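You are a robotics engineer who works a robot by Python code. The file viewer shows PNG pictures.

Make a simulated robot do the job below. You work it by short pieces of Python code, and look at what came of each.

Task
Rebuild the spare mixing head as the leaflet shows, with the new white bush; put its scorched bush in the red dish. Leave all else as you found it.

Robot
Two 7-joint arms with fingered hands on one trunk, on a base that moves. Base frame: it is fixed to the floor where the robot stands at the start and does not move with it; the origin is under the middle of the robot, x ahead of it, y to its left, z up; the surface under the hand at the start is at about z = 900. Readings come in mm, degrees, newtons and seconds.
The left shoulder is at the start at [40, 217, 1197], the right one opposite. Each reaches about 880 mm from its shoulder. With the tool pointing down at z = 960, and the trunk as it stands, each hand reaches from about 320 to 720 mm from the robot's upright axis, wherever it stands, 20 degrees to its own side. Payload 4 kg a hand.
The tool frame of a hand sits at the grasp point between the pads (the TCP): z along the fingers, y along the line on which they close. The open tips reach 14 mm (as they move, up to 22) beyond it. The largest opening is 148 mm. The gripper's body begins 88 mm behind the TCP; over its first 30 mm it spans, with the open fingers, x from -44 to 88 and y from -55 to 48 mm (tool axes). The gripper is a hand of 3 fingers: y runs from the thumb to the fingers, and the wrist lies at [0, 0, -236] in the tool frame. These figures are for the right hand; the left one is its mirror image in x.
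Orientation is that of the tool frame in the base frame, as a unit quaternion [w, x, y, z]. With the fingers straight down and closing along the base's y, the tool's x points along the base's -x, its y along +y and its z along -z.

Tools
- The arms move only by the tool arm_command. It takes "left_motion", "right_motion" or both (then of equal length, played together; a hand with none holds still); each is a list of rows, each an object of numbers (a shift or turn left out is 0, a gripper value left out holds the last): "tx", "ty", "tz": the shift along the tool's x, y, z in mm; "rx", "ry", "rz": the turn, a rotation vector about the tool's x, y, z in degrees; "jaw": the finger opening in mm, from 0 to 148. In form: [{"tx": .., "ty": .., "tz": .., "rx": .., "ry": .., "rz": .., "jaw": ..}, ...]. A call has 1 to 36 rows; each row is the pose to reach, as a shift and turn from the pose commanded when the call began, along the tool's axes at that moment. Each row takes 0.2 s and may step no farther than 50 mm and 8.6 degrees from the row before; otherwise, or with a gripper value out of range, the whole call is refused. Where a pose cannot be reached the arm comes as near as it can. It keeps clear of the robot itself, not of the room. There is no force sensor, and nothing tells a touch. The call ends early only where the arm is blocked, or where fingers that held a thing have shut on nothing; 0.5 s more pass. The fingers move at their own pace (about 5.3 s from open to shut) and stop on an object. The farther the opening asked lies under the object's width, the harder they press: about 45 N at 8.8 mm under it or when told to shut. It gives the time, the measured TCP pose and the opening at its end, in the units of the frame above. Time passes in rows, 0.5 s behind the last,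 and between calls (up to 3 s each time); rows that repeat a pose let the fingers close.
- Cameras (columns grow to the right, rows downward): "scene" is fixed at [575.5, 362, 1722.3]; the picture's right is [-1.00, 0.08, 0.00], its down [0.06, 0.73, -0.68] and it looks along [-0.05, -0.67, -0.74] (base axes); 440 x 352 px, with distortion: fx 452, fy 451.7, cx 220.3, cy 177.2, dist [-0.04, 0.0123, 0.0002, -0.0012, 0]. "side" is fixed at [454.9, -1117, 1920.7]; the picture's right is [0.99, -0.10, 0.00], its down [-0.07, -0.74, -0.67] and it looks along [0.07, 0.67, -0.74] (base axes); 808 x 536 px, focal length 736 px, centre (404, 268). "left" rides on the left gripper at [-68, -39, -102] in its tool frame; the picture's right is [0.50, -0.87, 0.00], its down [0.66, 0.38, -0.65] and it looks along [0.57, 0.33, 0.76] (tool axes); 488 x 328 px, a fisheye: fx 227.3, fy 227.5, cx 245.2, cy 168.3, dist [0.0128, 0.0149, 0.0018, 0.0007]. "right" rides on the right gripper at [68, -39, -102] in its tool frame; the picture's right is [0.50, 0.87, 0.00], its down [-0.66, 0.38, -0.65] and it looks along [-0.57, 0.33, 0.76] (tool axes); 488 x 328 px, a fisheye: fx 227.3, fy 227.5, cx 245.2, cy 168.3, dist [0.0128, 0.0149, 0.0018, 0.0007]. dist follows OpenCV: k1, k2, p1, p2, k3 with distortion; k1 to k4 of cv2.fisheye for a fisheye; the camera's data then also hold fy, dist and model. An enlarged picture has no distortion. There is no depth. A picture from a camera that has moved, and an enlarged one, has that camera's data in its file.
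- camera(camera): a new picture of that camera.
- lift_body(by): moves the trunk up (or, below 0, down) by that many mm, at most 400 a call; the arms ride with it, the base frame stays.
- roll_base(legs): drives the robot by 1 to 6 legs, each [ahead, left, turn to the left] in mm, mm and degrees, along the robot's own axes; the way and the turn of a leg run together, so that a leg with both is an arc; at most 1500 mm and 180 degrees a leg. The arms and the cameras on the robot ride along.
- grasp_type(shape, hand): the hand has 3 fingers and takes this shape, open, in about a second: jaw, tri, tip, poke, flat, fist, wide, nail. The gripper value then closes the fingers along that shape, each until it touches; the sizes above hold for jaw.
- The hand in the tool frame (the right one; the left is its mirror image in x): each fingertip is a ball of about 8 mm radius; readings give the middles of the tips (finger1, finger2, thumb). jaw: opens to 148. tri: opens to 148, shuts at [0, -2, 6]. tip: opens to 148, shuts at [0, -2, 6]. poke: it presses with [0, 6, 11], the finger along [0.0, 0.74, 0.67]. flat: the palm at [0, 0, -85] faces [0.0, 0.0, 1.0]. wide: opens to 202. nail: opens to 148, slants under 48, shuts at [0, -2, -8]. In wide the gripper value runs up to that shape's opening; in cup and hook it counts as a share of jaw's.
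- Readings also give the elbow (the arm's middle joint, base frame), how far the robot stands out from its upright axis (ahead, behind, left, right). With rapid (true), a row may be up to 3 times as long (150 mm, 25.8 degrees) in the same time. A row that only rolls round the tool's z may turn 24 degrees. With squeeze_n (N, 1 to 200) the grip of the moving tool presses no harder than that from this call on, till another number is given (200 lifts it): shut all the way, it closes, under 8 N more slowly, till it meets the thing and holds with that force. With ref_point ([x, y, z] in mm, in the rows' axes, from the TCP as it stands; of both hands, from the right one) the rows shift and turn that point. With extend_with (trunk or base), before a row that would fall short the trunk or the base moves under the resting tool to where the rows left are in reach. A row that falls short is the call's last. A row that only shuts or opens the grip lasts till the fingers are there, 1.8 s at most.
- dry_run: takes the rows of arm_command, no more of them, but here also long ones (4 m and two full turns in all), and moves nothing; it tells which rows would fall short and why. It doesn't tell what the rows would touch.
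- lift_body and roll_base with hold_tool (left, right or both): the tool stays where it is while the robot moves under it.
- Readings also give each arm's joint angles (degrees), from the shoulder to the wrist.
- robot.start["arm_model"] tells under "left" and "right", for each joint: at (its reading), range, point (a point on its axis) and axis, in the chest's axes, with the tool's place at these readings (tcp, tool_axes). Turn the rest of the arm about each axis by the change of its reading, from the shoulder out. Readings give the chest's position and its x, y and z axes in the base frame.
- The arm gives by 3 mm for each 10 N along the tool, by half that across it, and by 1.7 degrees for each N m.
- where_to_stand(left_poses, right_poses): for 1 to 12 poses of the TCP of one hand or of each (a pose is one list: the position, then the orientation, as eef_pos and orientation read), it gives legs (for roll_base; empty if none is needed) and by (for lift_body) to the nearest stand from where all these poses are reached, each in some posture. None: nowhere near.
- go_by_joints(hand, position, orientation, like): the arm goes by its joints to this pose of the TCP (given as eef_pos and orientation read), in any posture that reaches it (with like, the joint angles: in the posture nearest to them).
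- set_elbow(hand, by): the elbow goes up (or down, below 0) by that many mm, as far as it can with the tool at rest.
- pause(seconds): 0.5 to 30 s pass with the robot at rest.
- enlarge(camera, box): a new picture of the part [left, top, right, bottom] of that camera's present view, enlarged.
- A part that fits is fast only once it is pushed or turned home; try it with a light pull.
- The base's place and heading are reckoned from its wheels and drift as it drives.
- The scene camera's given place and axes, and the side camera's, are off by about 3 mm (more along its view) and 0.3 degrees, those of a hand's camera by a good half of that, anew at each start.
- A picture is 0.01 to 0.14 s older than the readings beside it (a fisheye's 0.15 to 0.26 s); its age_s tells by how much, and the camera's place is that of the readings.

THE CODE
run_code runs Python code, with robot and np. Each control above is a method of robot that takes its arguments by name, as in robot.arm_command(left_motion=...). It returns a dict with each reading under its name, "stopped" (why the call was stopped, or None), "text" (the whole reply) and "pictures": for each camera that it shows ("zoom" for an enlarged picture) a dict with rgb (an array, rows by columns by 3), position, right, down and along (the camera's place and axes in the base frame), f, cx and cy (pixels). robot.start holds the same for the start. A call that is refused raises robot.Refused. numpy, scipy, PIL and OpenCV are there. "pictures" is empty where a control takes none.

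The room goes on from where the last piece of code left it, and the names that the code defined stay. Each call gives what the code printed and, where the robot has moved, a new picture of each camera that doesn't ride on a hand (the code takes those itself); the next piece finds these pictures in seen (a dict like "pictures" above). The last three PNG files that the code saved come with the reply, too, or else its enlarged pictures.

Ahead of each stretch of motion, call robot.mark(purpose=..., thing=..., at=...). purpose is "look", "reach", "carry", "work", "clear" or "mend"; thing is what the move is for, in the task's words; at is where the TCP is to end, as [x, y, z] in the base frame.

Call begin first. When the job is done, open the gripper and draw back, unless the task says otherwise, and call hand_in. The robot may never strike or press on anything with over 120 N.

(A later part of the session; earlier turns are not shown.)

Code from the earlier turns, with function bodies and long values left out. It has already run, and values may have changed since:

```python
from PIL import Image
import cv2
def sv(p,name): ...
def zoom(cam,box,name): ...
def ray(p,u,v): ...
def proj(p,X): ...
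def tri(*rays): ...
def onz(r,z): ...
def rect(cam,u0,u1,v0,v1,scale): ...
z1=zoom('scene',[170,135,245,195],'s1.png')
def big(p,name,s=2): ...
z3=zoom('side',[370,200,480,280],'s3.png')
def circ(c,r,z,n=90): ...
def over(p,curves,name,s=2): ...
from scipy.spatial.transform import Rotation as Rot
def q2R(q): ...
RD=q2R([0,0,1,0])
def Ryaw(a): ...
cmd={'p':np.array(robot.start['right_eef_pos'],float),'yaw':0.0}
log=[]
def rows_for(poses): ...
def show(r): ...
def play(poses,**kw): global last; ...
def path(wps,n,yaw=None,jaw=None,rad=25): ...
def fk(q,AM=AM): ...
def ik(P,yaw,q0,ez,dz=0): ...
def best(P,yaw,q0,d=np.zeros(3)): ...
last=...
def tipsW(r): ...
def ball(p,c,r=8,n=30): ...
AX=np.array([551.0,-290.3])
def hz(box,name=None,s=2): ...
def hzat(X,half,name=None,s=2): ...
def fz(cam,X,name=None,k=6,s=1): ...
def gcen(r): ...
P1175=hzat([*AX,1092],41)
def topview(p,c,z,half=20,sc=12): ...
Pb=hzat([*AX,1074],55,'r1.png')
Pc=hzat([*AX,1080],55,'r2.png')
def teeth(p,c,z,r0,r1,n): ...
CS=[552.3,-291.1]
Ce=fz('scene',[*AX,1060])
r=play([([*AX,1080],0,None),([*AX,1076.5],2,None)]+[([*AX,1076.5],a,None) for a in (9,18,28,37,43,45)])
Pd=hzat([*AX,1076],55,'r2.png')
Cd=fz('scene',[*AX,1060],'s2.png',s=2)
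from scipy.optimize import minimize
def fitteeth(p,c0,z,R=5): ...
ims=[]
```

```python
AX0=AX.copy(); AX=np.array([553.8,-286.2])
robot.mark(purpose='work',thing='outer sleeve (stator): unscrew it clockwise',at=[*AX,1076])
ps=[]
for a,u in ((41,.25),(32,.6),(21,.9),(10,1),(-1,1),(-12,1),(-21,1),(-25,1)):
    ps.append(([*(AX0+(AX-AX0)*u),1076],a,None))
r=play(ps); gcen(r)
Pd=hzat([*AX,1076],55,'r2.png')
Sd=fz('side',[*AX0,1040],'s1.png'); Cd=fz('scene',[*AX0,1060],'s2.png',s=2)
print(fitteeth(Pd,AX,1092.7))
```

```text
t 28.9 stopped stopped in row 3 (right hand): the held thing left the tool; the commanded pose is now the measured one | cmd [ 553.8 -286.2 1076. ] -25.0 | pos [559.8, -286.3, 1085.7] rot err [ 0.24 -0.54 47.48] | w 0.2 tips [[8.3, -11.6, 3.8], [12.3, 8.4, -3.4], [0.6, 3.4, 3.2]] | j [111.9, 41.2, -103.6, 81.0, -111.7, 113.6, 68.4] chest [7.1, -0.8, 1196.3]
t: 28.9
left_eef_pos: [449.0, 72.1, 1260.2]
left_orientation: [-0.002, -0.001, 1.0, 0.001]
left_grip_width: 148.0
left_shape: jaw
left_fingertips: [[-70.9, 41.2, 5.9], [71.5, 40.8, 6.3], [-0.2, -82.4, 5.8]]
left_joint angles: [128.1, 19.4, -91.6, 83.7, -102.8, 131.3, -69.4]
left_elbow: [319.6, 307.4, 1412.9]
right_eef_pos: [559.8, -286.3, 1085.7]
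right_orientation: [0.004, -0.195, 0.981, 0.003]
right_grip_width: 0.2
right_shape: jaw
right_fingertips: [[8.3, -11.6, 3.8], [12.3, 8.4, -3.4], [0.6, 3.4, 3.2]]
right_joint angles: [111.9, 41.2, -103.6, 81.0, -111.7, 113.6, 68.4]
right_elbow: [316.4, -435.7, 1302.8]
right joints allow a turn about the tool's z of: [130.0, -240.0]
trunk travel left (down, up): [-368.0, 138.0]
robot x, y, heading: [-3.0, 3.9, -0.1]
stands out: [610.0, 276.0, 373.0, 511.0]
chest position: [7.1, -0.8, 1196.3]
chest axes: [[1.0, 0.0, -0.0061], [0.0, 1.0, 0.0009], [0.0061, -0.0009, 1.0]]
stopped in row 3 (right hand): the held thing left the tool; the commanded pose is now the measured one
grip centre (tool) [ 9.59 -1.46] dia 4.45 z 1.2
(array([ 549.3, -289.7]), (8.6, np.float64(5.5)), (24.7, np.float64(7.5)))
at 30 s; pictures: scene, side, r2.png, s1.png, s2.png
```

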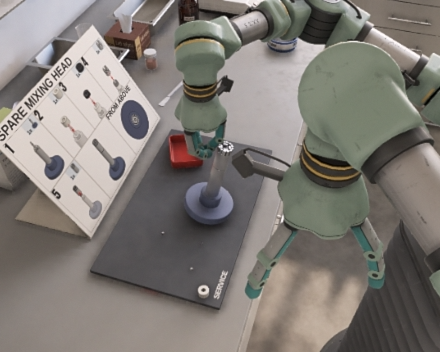

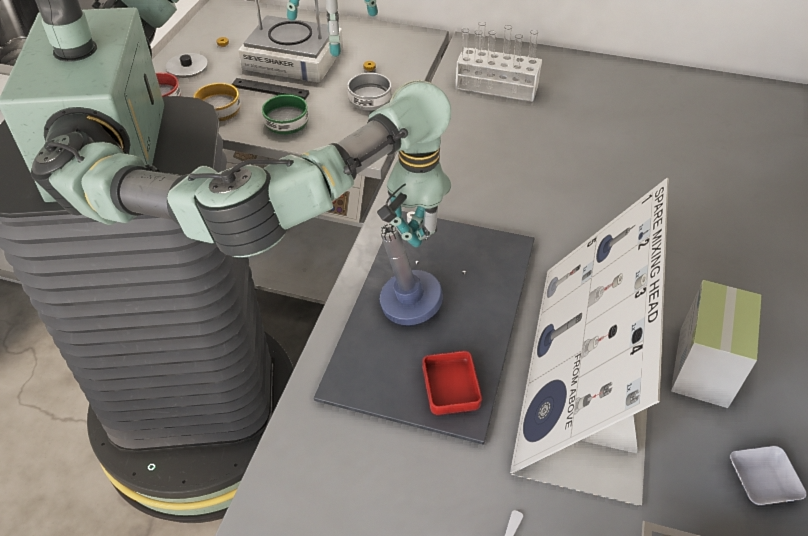

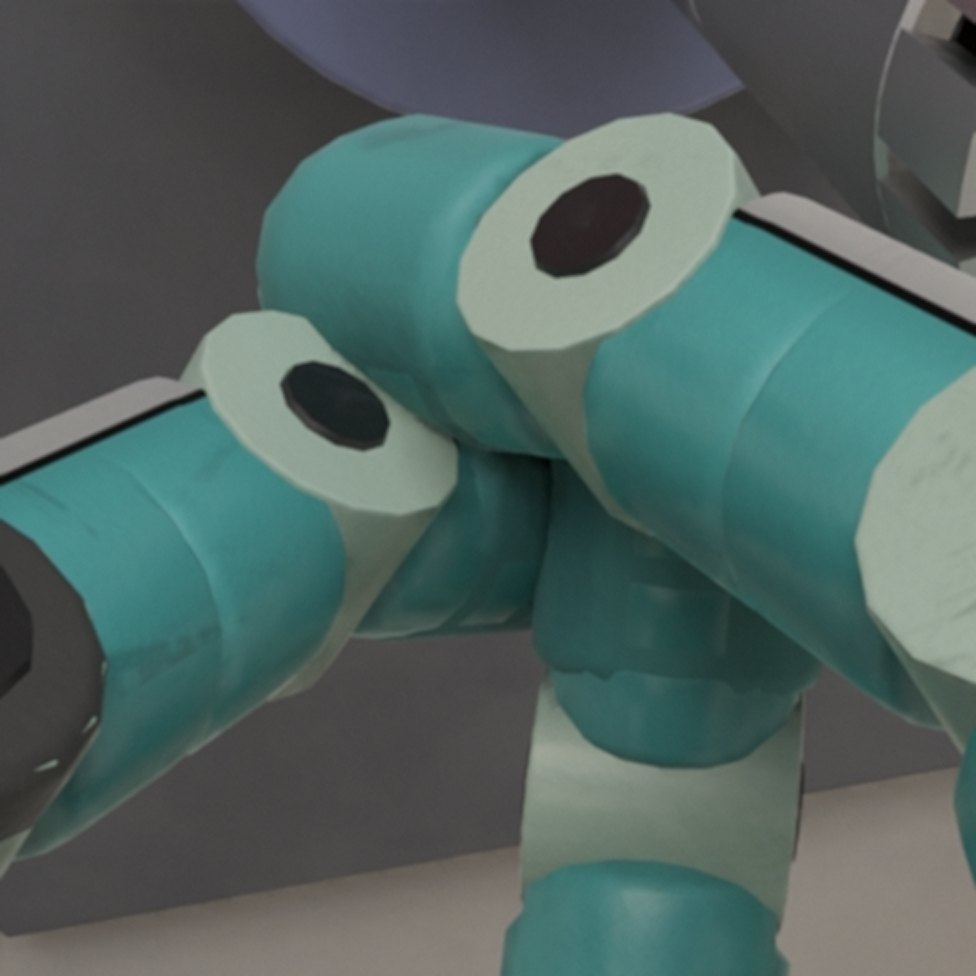

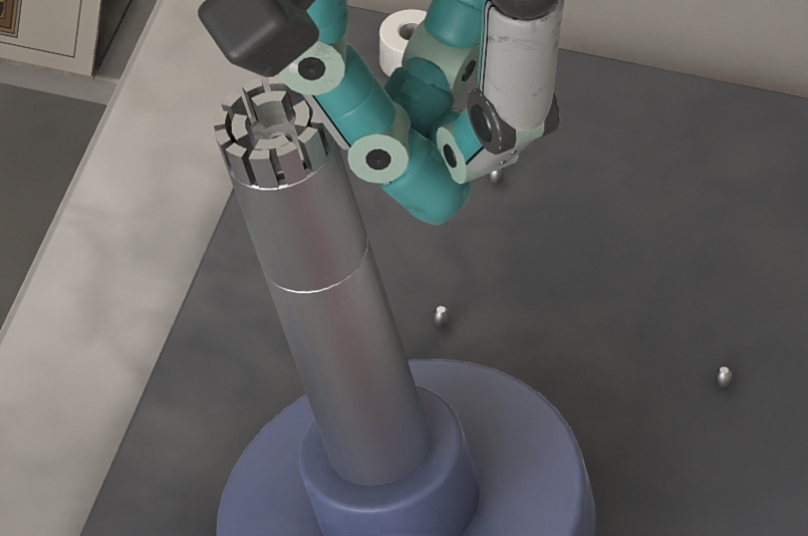

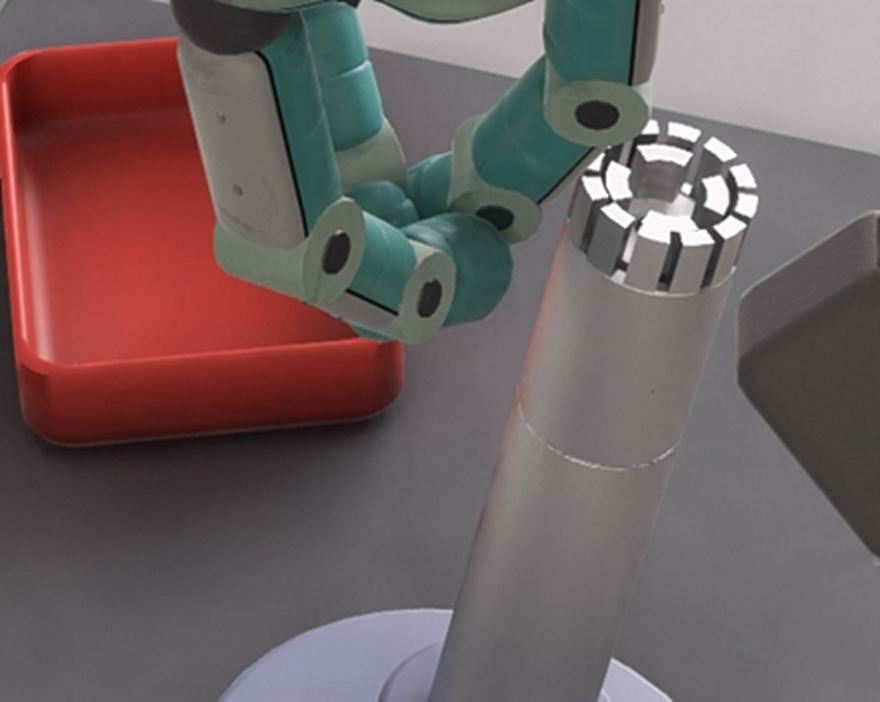

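```python
Sd=fz('side',[*AX0,1000],'s1.png',k=4); Cd=fz('scene',[*AX0,1000],'s2.png',k=3.5,s=2)
Hh=robot.camera(camera='right')['pictures']['right']; big(Hh,'h1.png')
S6=fz('side',[*AX0,1040]); C6=fz('scene',[*AX0,1060])
print(tri(ray(S6,270,118),ray(C6,669/2,183/2)))
d=robot.dry_run(right_motion=[{'tx':0}]); print(d['text'])
```

```text
(array([ 513.75, -288.9 , 1100.59]), [1.04, 1.04])
every row is in reach
right fingertips at the last pose, as now bent (base frame): [[553.0, -301.0, 1079.0], [544.0, -284.0, 1087.0], [556.0, -285.0, 1080.0]]
at 33 s; pictures: scene, side, s1.png, s2.png, h1.png
```

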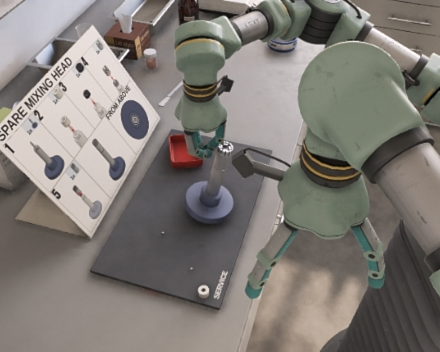

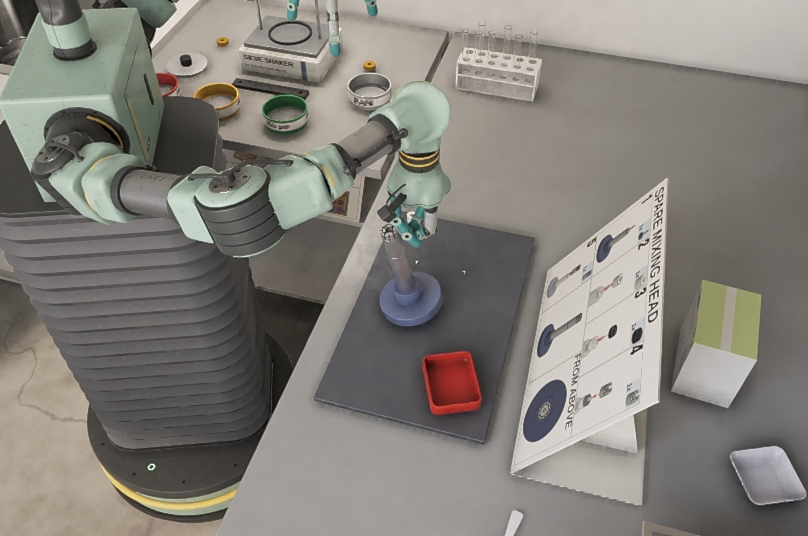

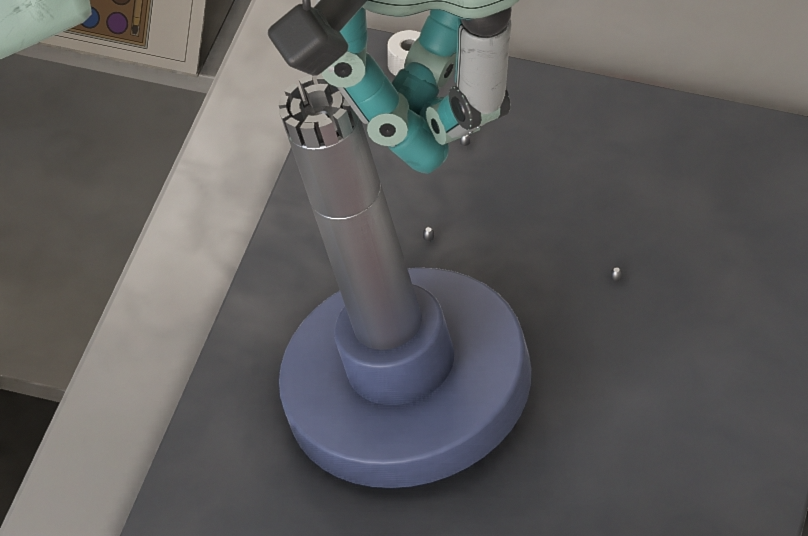

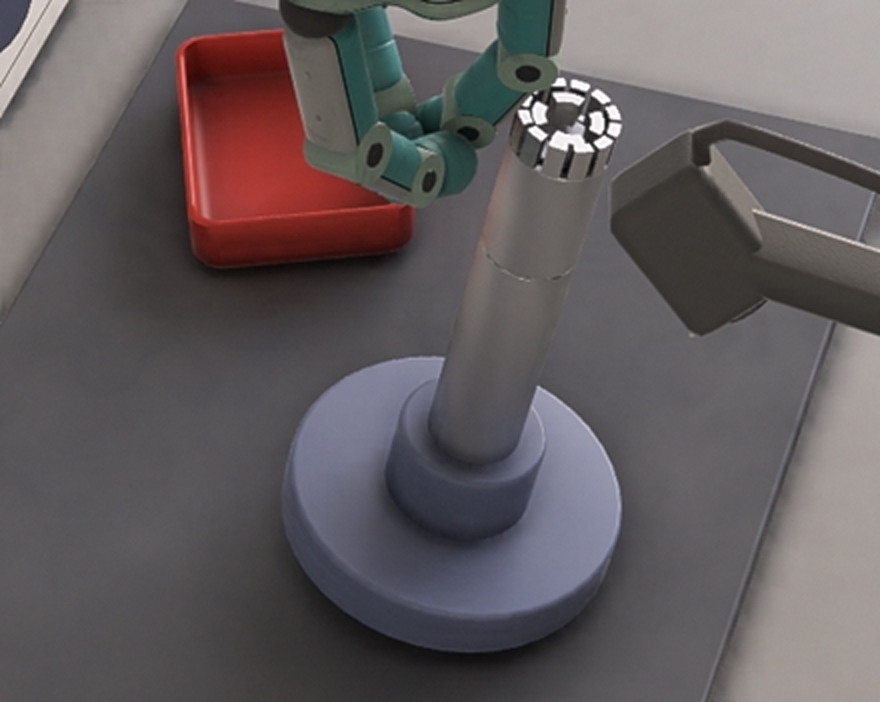

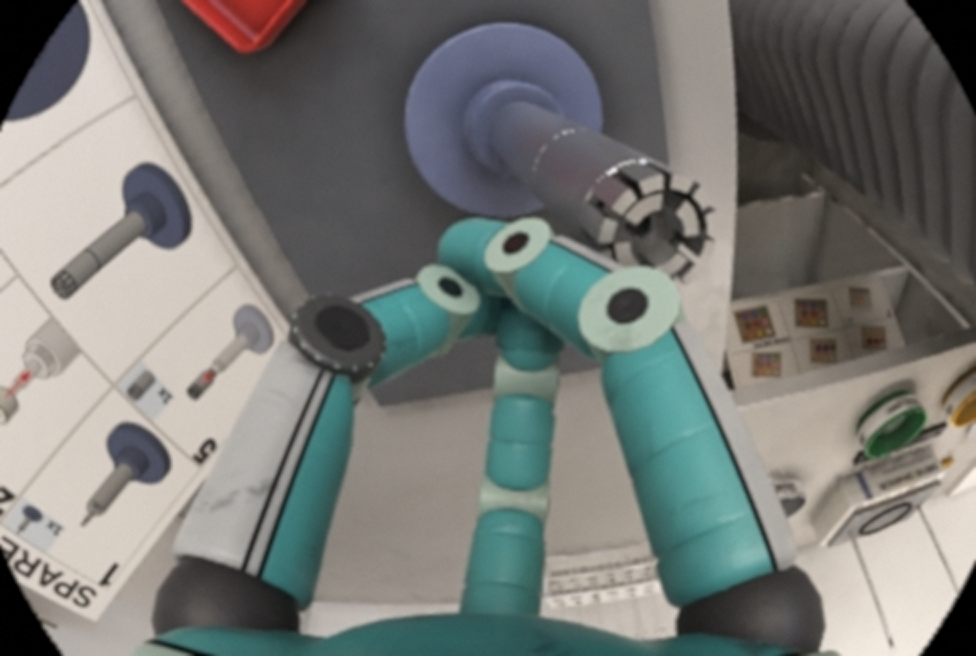

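```python
import re,json
def drytips(row):
    t=robot.dry_run(right_motion=[row])['text']
    return np.array(json.loads(re.search(r'base frame\): (\[\[.*\]\])',t).group(1))).mean(0)
def sync():
    ax=[(drytips({k:900})-drytips({k:-900}))/1800 for k in ('tx','ty','tz')]
    U,_,V=np.linalg.svd(np.array(ax).T); R=U@V
    tm=np.array(last['right_fingertips']).mean(0)
    p=np.mean([drytips({'tx':e,'ty':e,'tz':e})-R@(tm+e) for e in (-.4,-.2,0,.2,.4)],0)
    return p,R,np.array(ax).T
p,R,raw=sync(); print(p,raw,Rot.from_matrix(R@RD.T).as_rotvec(degrees=True),Rot.from_matrix(q2R(last['right_orientation'])@RD.T).as_rotvec(degrees=True))
```

```text
[ 557.68 -287.23 1083.37] [[-0.92 -0.38  0.01]
 [-0.38  0.92  0.  ]
 [-0.01  0.   -1.  ]] [ 0.13 -0.31 22.49] [ 0.35 -0.46 22.48]
at 35 s; pictures: scene, side
```

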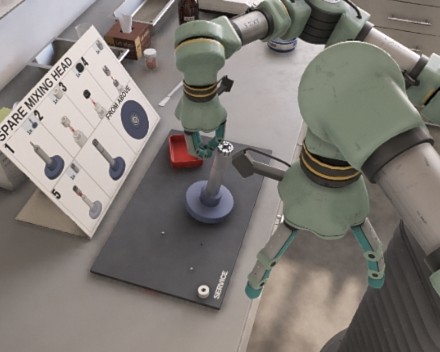

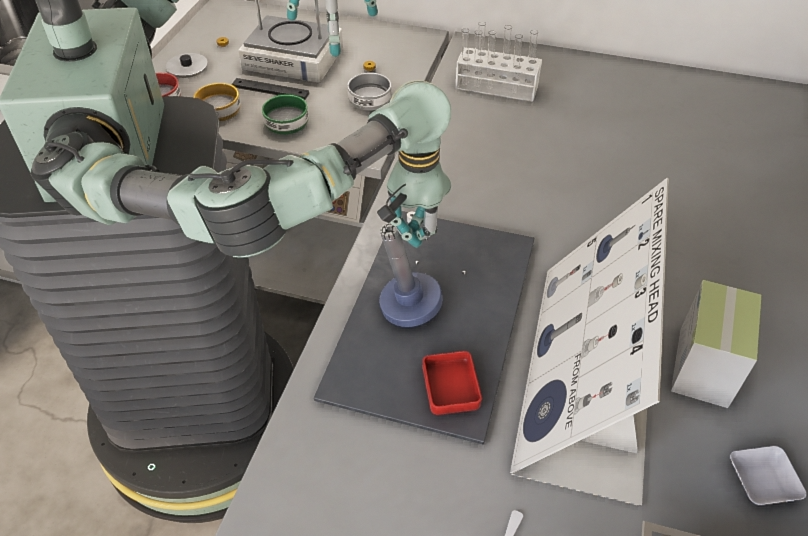

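```python
cmd['p']=p; cmd['yaw']=22.49; cmd['R']=R
def rows_for(poses):
    R0_=cmd['R'] if cmd.get('R') is not None else Ryaw(cmd['yaw']); rows=[]
    for p,yaw,jaw in poses:
        t=R0_.T@(np.array(p,float)-cmd['p'])
        r={'tx':float(t[0]),'ty':float(t[1]),'tz':float(t[2]),'rz':float(-(yaw-cmd['yaw']))}
        if cmd.get('R') is not None:
            v=Rot.from_matrix(R0_.T@Ryaw(yaw)).as_rotvec(degrees=True); r.update(rx=float(v[0]),ry=float(v[1]),rz=float(v[2]))
        if jaw is not None: r['jaw']=float(jaw)
        rows.append(r)
    return rows
def play(poses,**kw):
    global last
    r=robot.arm_command(right_motion=rows_for(poses),**kw)
    cmd['p']=np.array(poses[-1][0],float); cmd['yaw']=float(poses[-1][1]); cmd['R']=None; last=r
    log.append((cmd['p'].copy(),cmd['yaw'],{k:v for k,v in r.items() if k!='pictures'}))
    show(r)
    if r['stopped'] or 'short' in r['text']:
        print(r['text']); raise RuntimeError('stopped')
    return r
robot.mark(purpose='mend',thing='leaning stand of the mixing head: let it settle upright',at=[610,-280,1076])
r=play(path([[610,-280,1076]],18))
Sd=fz('side',[*AX0,1000],'s1.png',k=4); Cd=fz('scene',[*AX0,1060],'s2.png',s=2)
print(fitteeth(Cd,[555,-285],1092.7,R=8))
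```

```text
t 39.5 stopped None | cmd [ 610. -280. 1076.] 22.5 | pos [609.6, -280.1, 1075.6] rot err [0.11 0.02 0.11] | w 0.2 tips [[11.1, -8.3, 5.2], [8.3, 7.2, -2.0], [0.0, 0.1, 3.2]] | j [108.9, 33.0, -105.3, 64.4, -111.0, 113.0, 60.0] chest [5.4, -0.9, 1197.2]
(array([ 551.5, -293. ]), (9.1, np.float64(22.7)), (82.1, np.float64(32.7)))
at 40 s; pictures: scene, side, s1.png, s2.png
```

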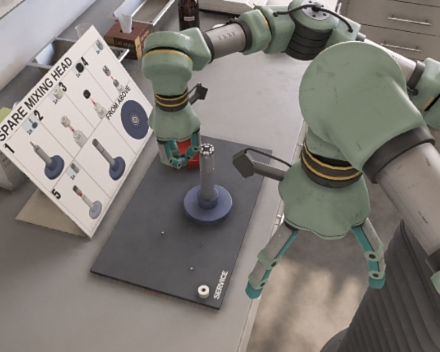

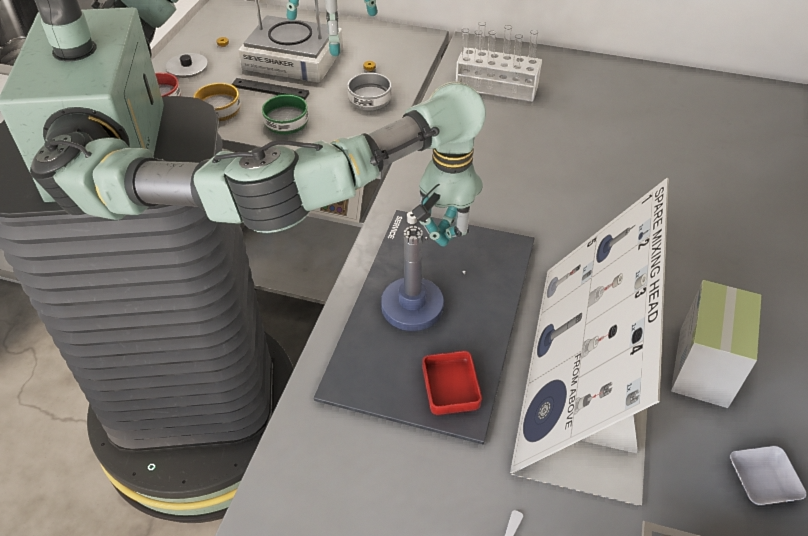

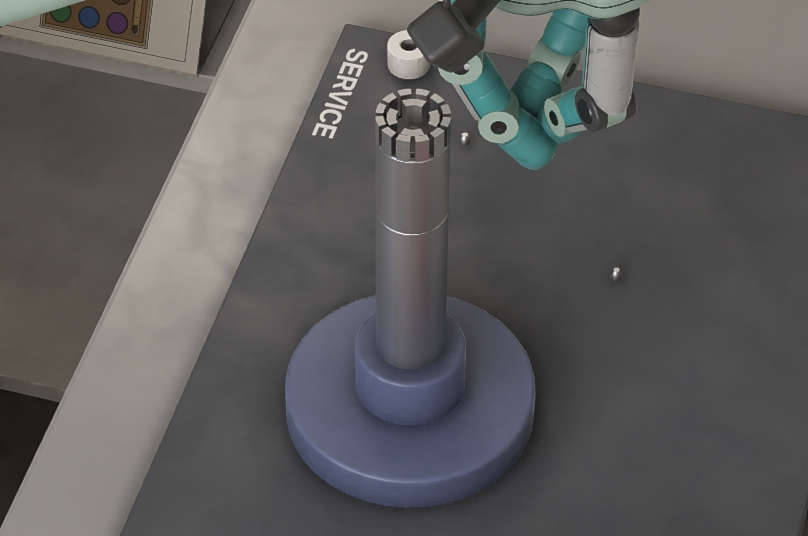

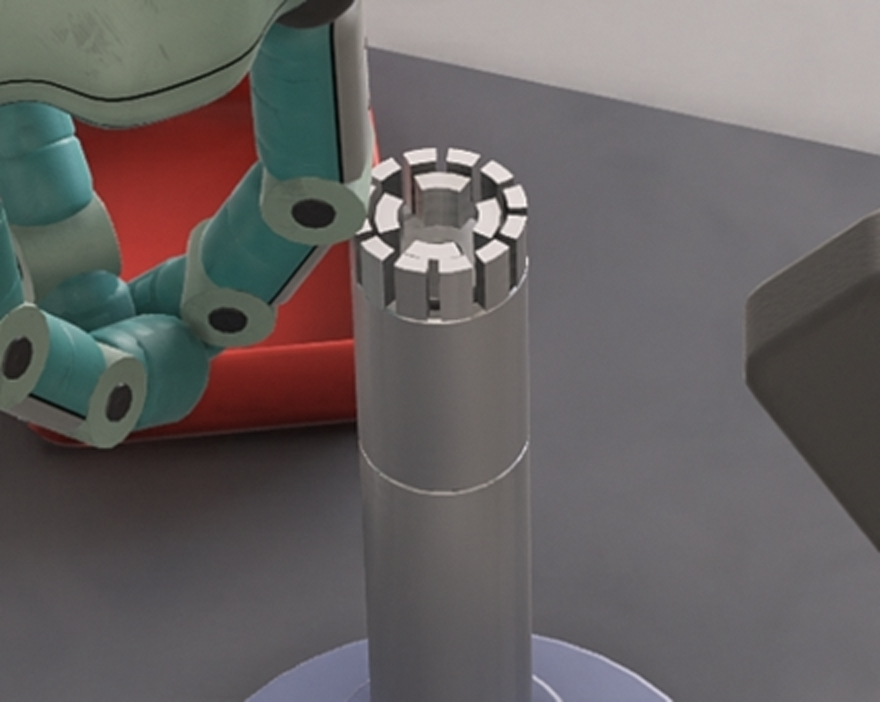

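```python
print(fitteeth(Cd,[551.5,-293.5],1092.7,R=2),fitteeth(z1,[552,-291],1092.7,R=2))
S6=fz('side',[*AX0,1060]); print(fitteeth(S6,[553,-293],1092.7,R=3),fitteeth(z3,[554,-290],1092.7,R=2))
AX=np.array([549.6,-293.8])
robot.mark(purpose='mend',thing='outer sleeve (stator): grip it again, gently',at=[*AX,1076])
a=path([[612,-280,1124],[*AX,1124]],14,yaw=None)
ys=[22.5,23,26,34,50,72,95,118,141,164,187,209,226,236]
ps=[(p,y,(0 if p[2]<1098 else 46)) for (p,_,_),y in zip(a,ys)]
ps+=[([*AX,z],240,46) for z in (1121,1113,1101,1089,1080,1076)]
try:
    r=play(ps,squeeze_n=15)
    gcen(r); Pa=hzat([*AX,1074],55,'r1.png'); print(fitteeth(Pa,AX,1092.7))
except robot.Refused as e: print(e)
```

```text
(array([ 551.5, -293.5]), (8.7, np.float64(26.7)), (82.3, np.float64(28.2))) (array([ 552., -291.]), (8.0, np.float64(31.5)), (68.2, np.float64(31.1)))
(array([ 553.5, -292. ]), (8.1, np.float64(23.1)), (81.2, np.float64(20.8))) (array([ 554.5, -289.5]), (7.7, np.float64(24.5)), (68.0, np.float64(22.0)))
row 5 steps farther than a row can; nothing moved
at 40 s; pictures: scene, side, 117_zoom.png
```

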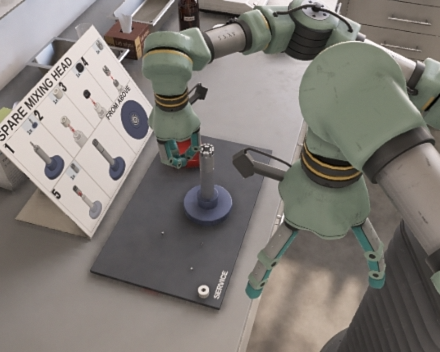

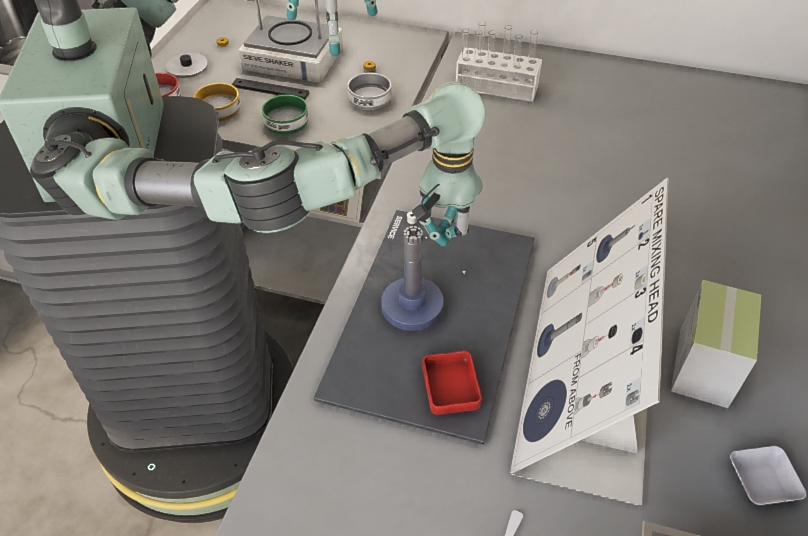

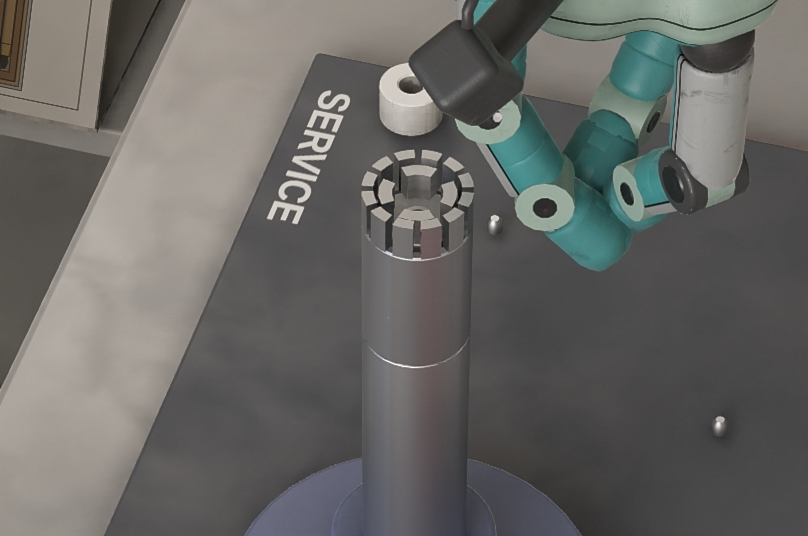

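```python
AX=np.array([549.7,-293.6])
a=path([[612,-280,1128],[*AX,1128],[*AX,1076]],28,rad=18)
ys=22.49+np.cumsum([2,5]+[8.3]*24+[7,4.31])
ps=[]; op=False
for (p,_,_),y in zip(a,ys):
    op=op or p[2]>1098; ps.append((p,y,46 if op else 0))
r=play(ps,squeeze_n=15)
gcen(r); Pa=hzat([*AX,1074],55,'r1.png'); print(fitteeth(Pa,AX,1092.7))
```

```text
t 45.7 stopped None | cmd [ 549.7 -293.6 1076. ] 240.0 | pos [548.6, -292.0, 1075.2] rot err [ 0.   0.  -0.1] | w 45.2 tips [[26.7, 16.4, 5.9], [-26.7, 15.6, 6.7], [-0.9, -31.2, 5.7]] | j [118.8, 41.0, -117.2, 84.1, -100.3, 102.7, -144.9] chest [5.0, -1.2, 1197.2]
grip centre (tool) [ 0.24 -0.06] dia 46.32 z 6.1
(array([ 551.2, -295.6]), (8.5, np.float64(18.9)), (81.2, np.float64(23.7)))
at 46 s; pictures: scene, side, r1.png
```

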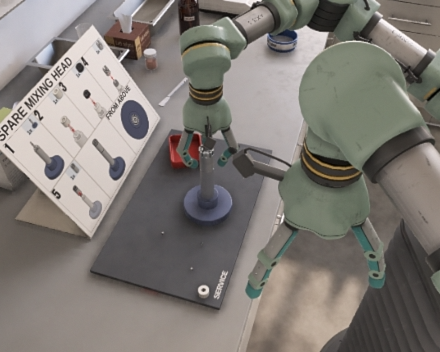

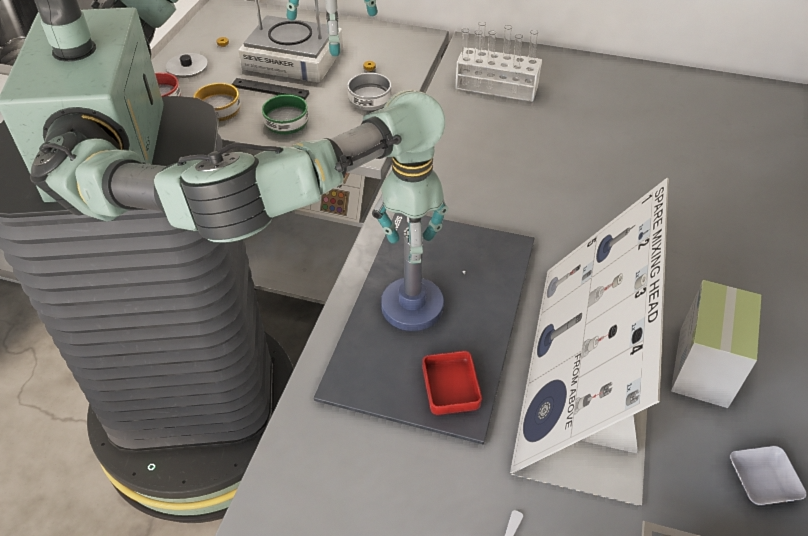

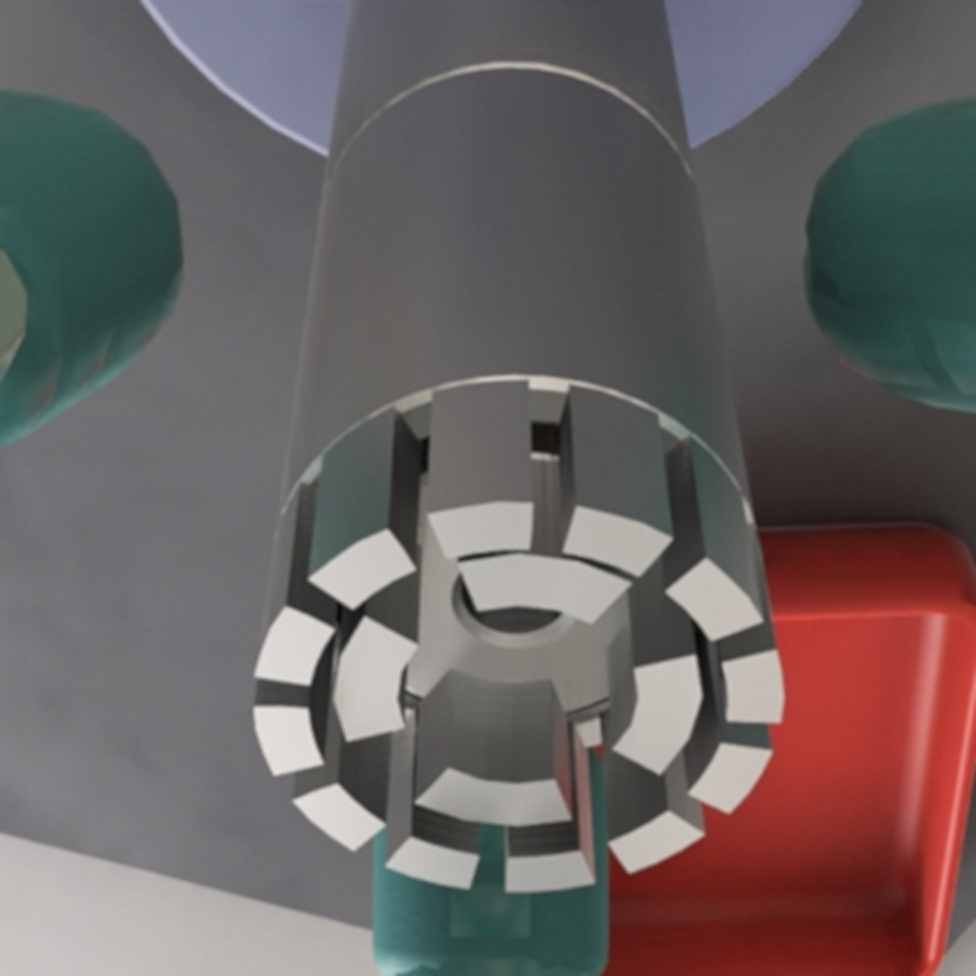

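```python
AX=np.array([550.4,-293.8])
r=play([([*AX,1076],240,20)]*2,squeeze_n=15); gcen(r)
Pb=hzat([*AX,1074],55,'r1.png'); print(fitteeth(Pb,AX,1092.7))
robot.mark(purpose='work',thing='outer sleeve (stator): unscrew it clockwise',at=[*AX,1076])
r=play(path([[*AX,1076.3]],7,yaw=200)[:0]+[([*AX,1076],a,None) for a in (236,228,218,207,198,192,190)]); gcen(r)
Pd=hzat([*AX,1074],55,'r2.png'); print(fitteeth(Pd,AX,1092.7))
Sd=fz('side',[*AX0,1060],'s1.png')
```

```text
t 47.1 stopped None | cmd [ 550.4 -293.8 1076. ] 240.0 | pos [549.7, -292.0, 1073.9] rot err [-0.06  0.1   0.  ] | w 24.6 tips [[18.2, 10.0, 6.2], [-18.5, 10.6, 5.0], [-0.3, -18.9, 6.0]] | j [118.6, 40.9, -117.2, 83.7, -100.2, 102.7, -145.2] chest [5.1, -1.0, 1197.2]
grip centre (tool) [-0.29  1.47] dia 24.74 z 5.73
(array([ 551.4, -296.8]), (8.4, np.float64(18.1)), (81.0, np.float64(24.4)))
t 49.0 stopped None | cmd [ 550.4 -293.8 1076. ] 190.0 | pos [551.3, -291.6, 1075.0] rot err [-0.11 -0.01  0.55] | w 24.1 tips [[18.6, 4.6, 5.0], [-17.4, 12.8, 5.3], [-0.3, -18.9, 6.0]] | j [117.2, 41.4, -114.6, 83.6, -102.5, 104.7, -96.2] chest [6.8, -0.5, 1196.3]
grip centre (tool) [-1.13  1.12] dia 24.07 z 5.43
(array([ 547.9, -296.3]), (25.9, np.float64(20.6)), (81.2, np.float64(34.7)))
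at 49 s; pictures: scene, side, r1.png, r2.png, s1.png
```

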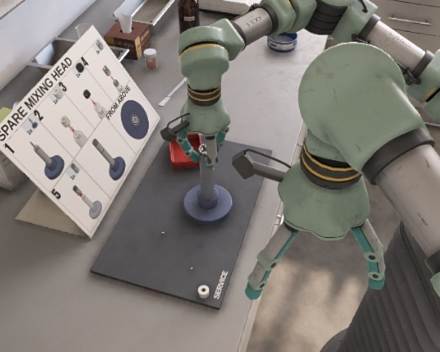

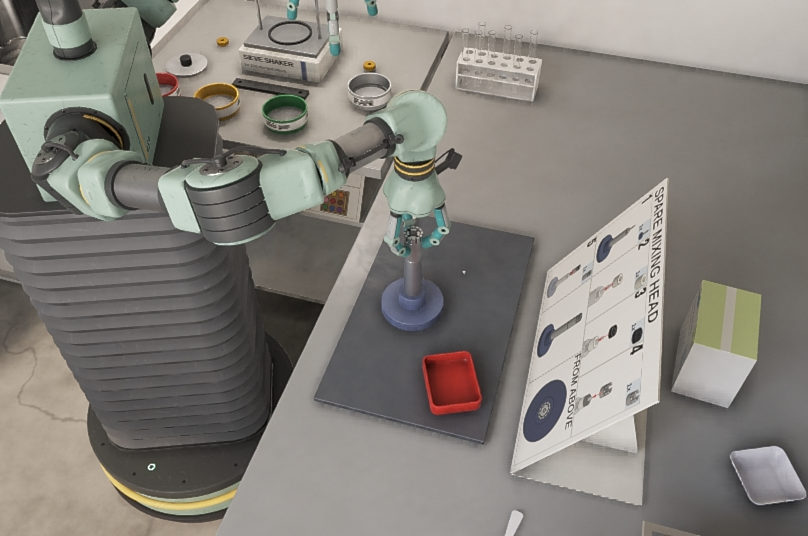

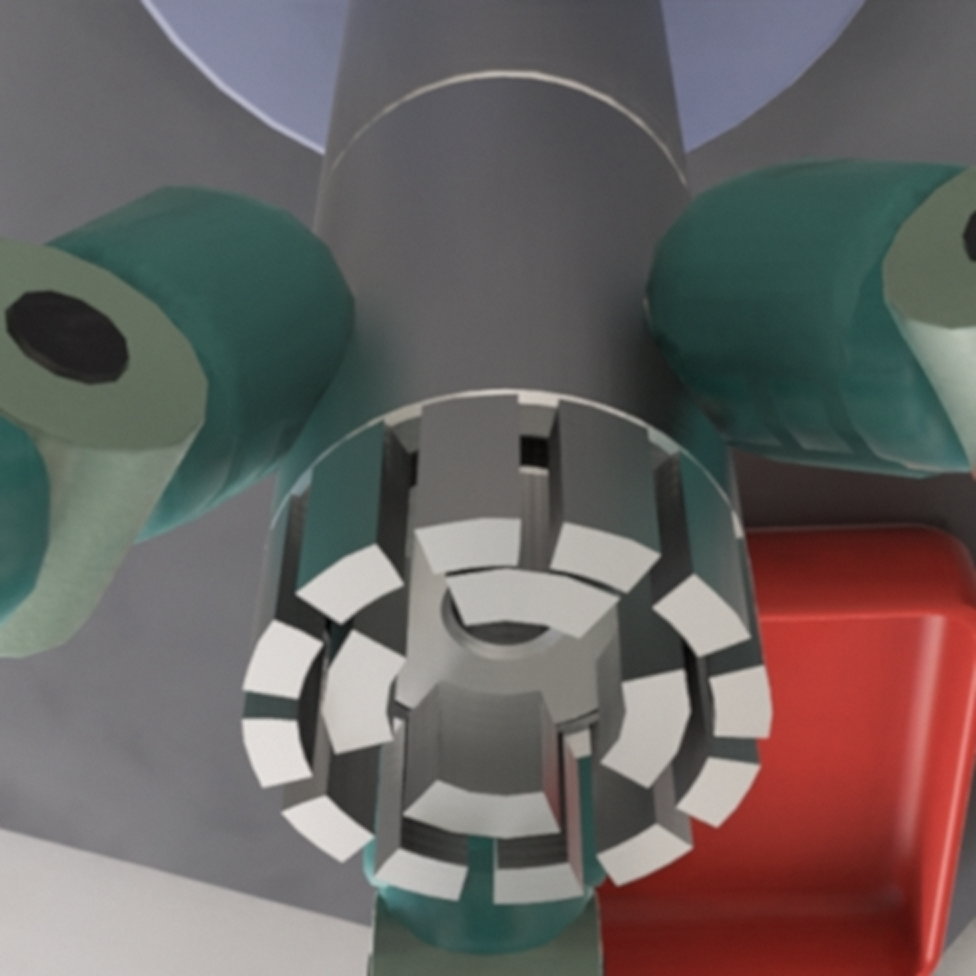

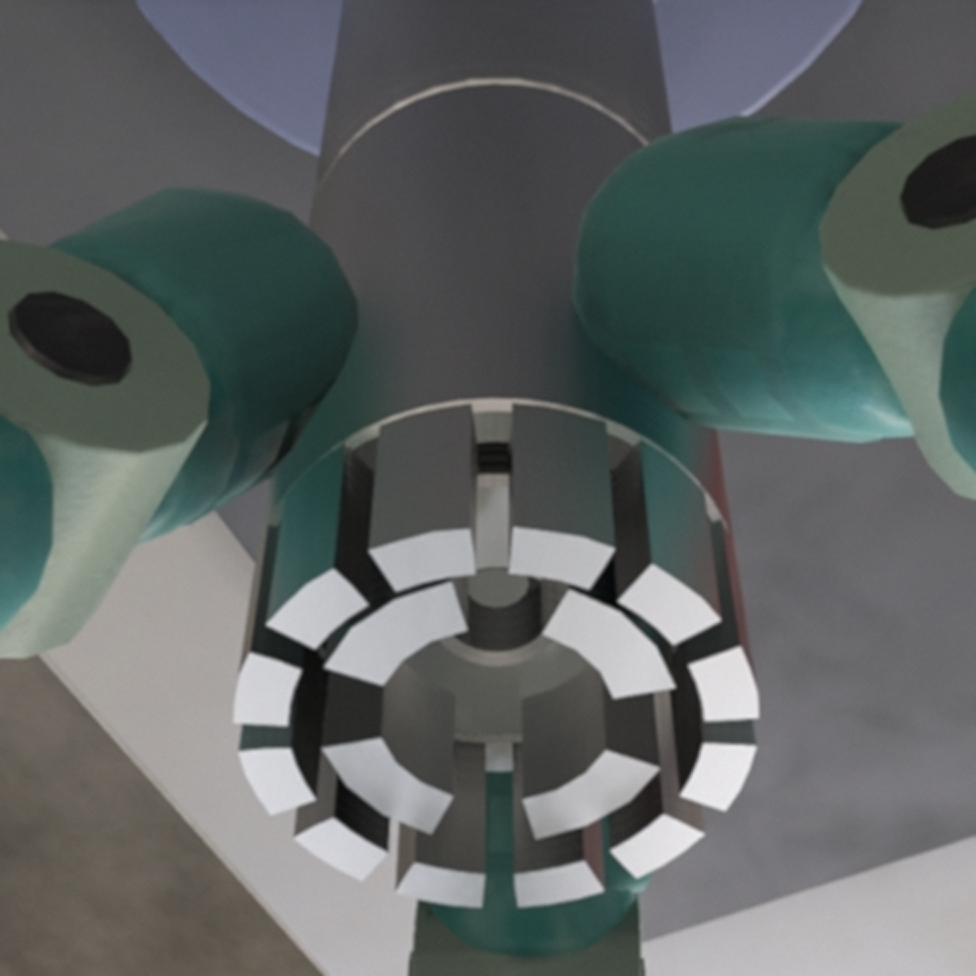

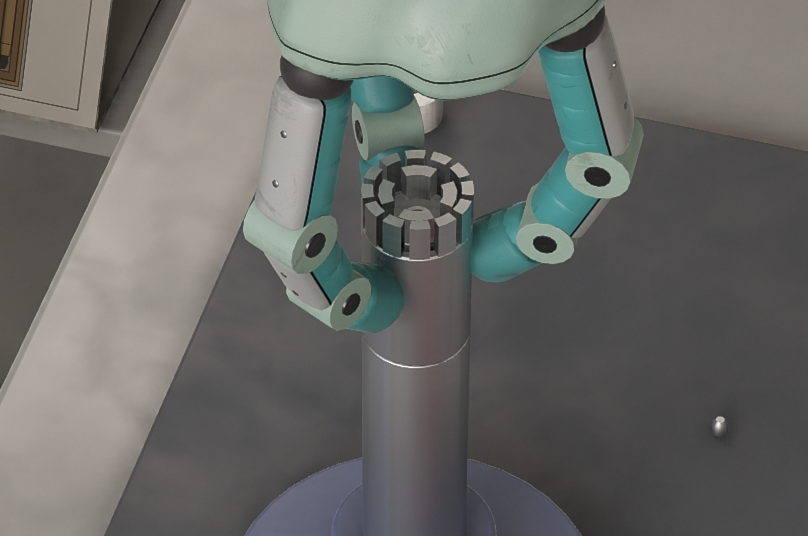

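```python
rr=robot.camera(camera='right'); print(rr['text'][:600])
Pd2=hzat([*AX,1074],55); print(fitteeth(Pd2,AX,1092.7))
r=play([([*AX,1076],a,None) for a in (185,173,158,143,128,113,99,89,85)]); gcen(r)
Pe=hzat([*AX,1074],55,'r2.png'); print(fitteeth(Pe,AX,1092.7))
Se=fz('side',[*AX0,1060],'s1.png')
```

```text
taken
(array([ 547.9, -296.3]), (25.9, np.float64(20.1)), (81.2, np.float64(33.9)))
t 51.5 stopped None | cmd [ 550.4 -293.8 1076. ] 85.0 | pos [551.3, -295.2, 1077.4] rot err [-0.18 -0.48 -0.68] | w 19.9 tips [[17.0, 15.3, 8.4], [-16.0, 11.6, 7.3], [-0.9, -21.9, 7.3]] | j [113.4, 42.7, -107.4, 83.6, -109.3, 110.3, 8.3] chest [6.8, -2.3, 1195.6]
grip centre (tool) [ 2.05 -0.42] dia 27.37 z 7.67
(array([ 551.9, -296.3]), (13.3, np.float64(13.1)), (73.0, np.float64(23.2)))
at 51 s; pictures: scene, side, r2.png, s1.png
```

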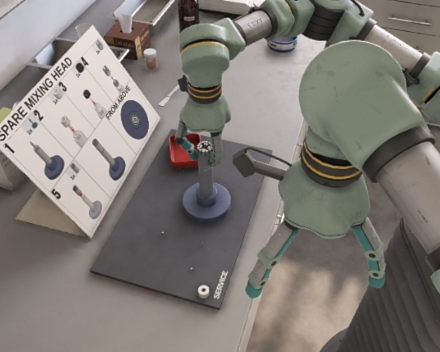

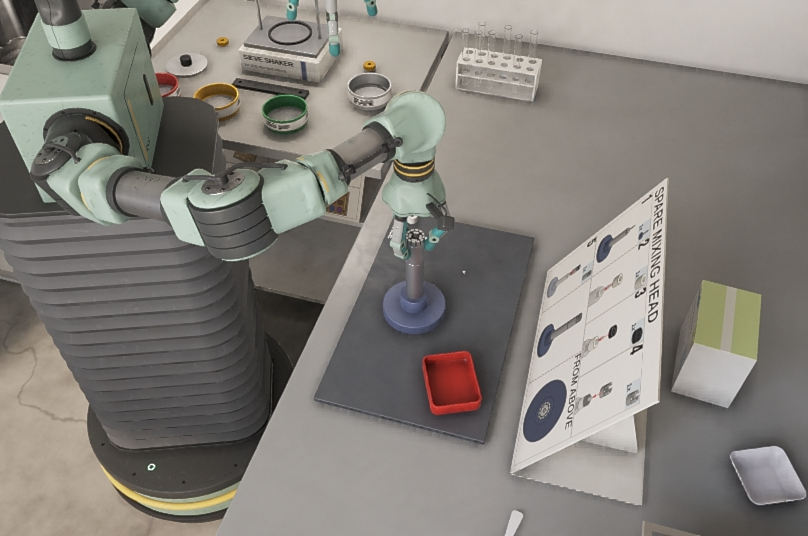

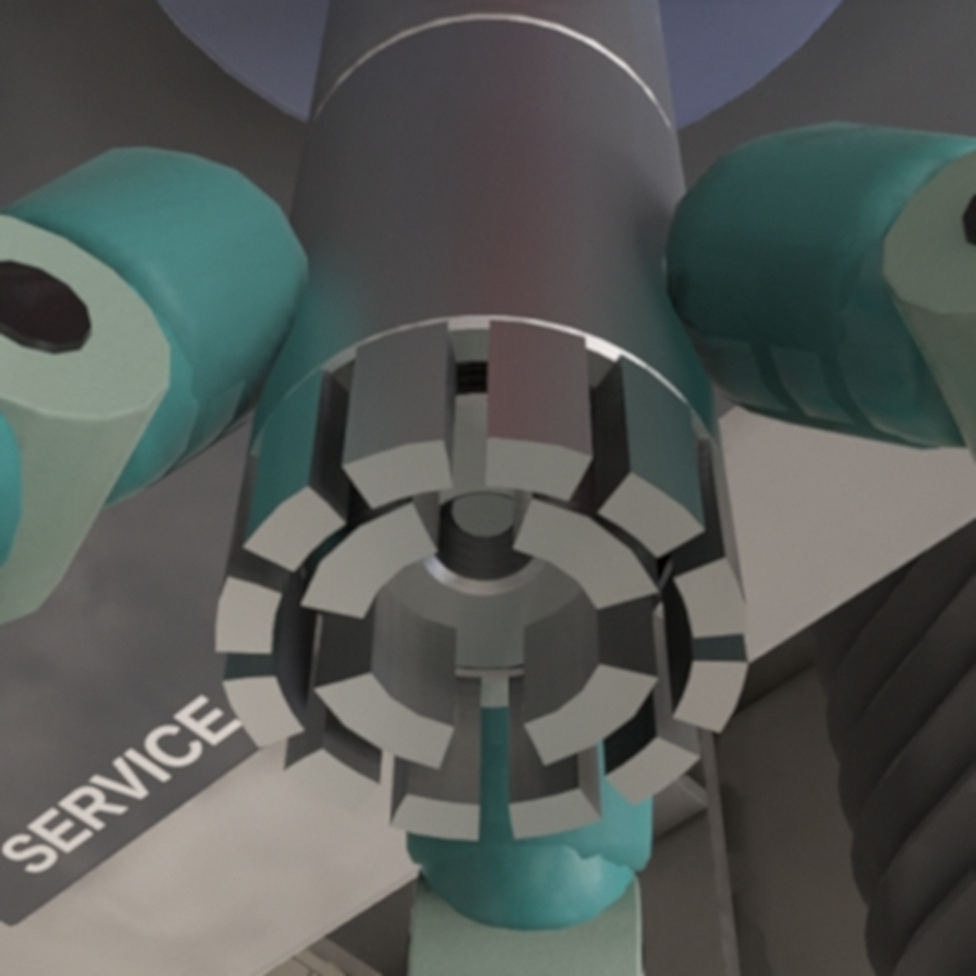

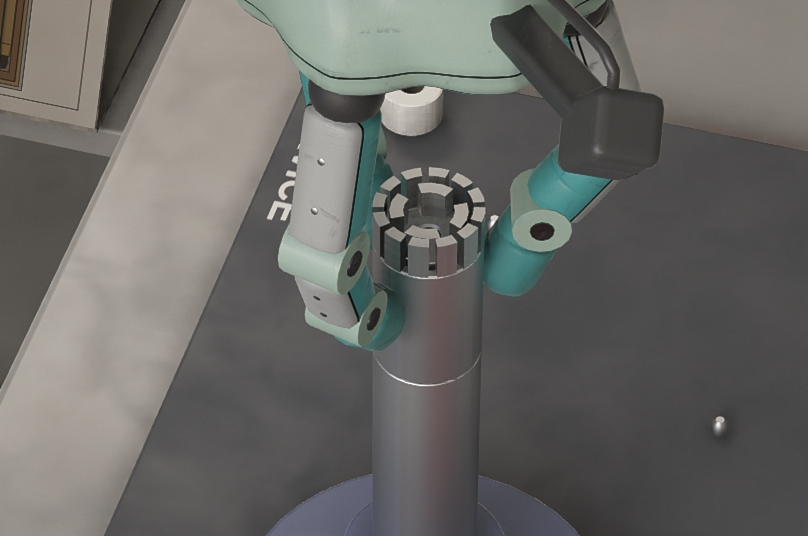

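```python
def fit2(p,c0,z,r0,r1,n):
    def g(c):
        a=np.radians(np.arange(0,360,.5)); rs=np.linspace(r0,r1,12)
        P=np.stack([c[0]+np.outer(rs,np.cos(a)),c[1]+np.outer(rs,np.sin(a)),z+0*np.outer(rs,a)],-1)
        m=proj(p,P).astype(np.float32)-.5
        gg=cv2.remap(p['rgb'][...,0].astype(np.float32),m[...,0],m[...,1],cv2.INTER_LINEAR).mean(0)
        return ((gg-gg.mean())*np.exp(1j*n*a)).mean()
    s=minimize(lambda c:-abs(g(c)),c0,method='Nelder-Mead',options={'initial_simplex':np.array(c0)+np.array([[0,0],[.4,0],[0,.4]]),'xatol':.01})
    return s.x
print('side',fitteeth(Se,[556,-299],1092.7,R=3))
AX=np.array([552.6,-300.3])
robot.mark(purpose='work',thing='outer sleeve (stator): take a new grip to unscrew it anticlockwise',at=[*AX,1076])
p0=cmd['p'].copy(); p1=np.array([*AX,1076])
ps=[(p0+(p1-p0)*u,85,46) for u in (.15,.4,.7,.9,1)]+[(p1,y,46) for y in (76,56,33,10,-13,-36,-57,-70)]
r=play(ps); gcen(r)
Pa=hzat([*AX,1074],55,'r1.png'); print('hand',fitteeth(Pa,AX,1092.7))
Se=fz('side',[*AX0,1060],'s1.png'); Ce=fz('scene',[*AX0,1060],'s2.png',s=2)
print('side',fitteeth(Se,[556,-299],1092.7,R=3),'scene',fitteeth(Ce,[554,-301],1092.7,R=3))
```

```text
side (array([ 555.5, -299.5]), (13.1, np.float64(20.4)), (72.9, np.float64(26.5)))
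t 55.3 stopped None | cmd [ 552.6 -300.3 1076. ] -70.0 | pos [551.6, -301.3, 1076.8] rot err [ 0.03 -0.16 -0.21] | w 46.6 tips [[26.8, 14.8, 6.1], [-26.6, 15.5, 5.8], [0.4, -30.2, 6.2]] | j [103.9, 44.2, -91.3, 82.8, -124.2, 123.3, 156.6] chest [5.9, -0.7, 1196.4]
grip centre (tool) [-0.09  0.33] dia 45.08 z 6.03
hand (array([ 555.6, -300.8]), (12.8, np.float64(11.4)), (75.2, np.float64(20.4)))
side (array([ 556. , -299.5]), (12.8, np.float64(16.9)), (72.6, np.float64(18.4))) scene (array([ 554. , -299.5]), (19.5, np.float64(11.8)), (71.1, np.float64(13.6)))
at 55 s; pictures: scene, side, r1.png, s1.png, s2.png
```

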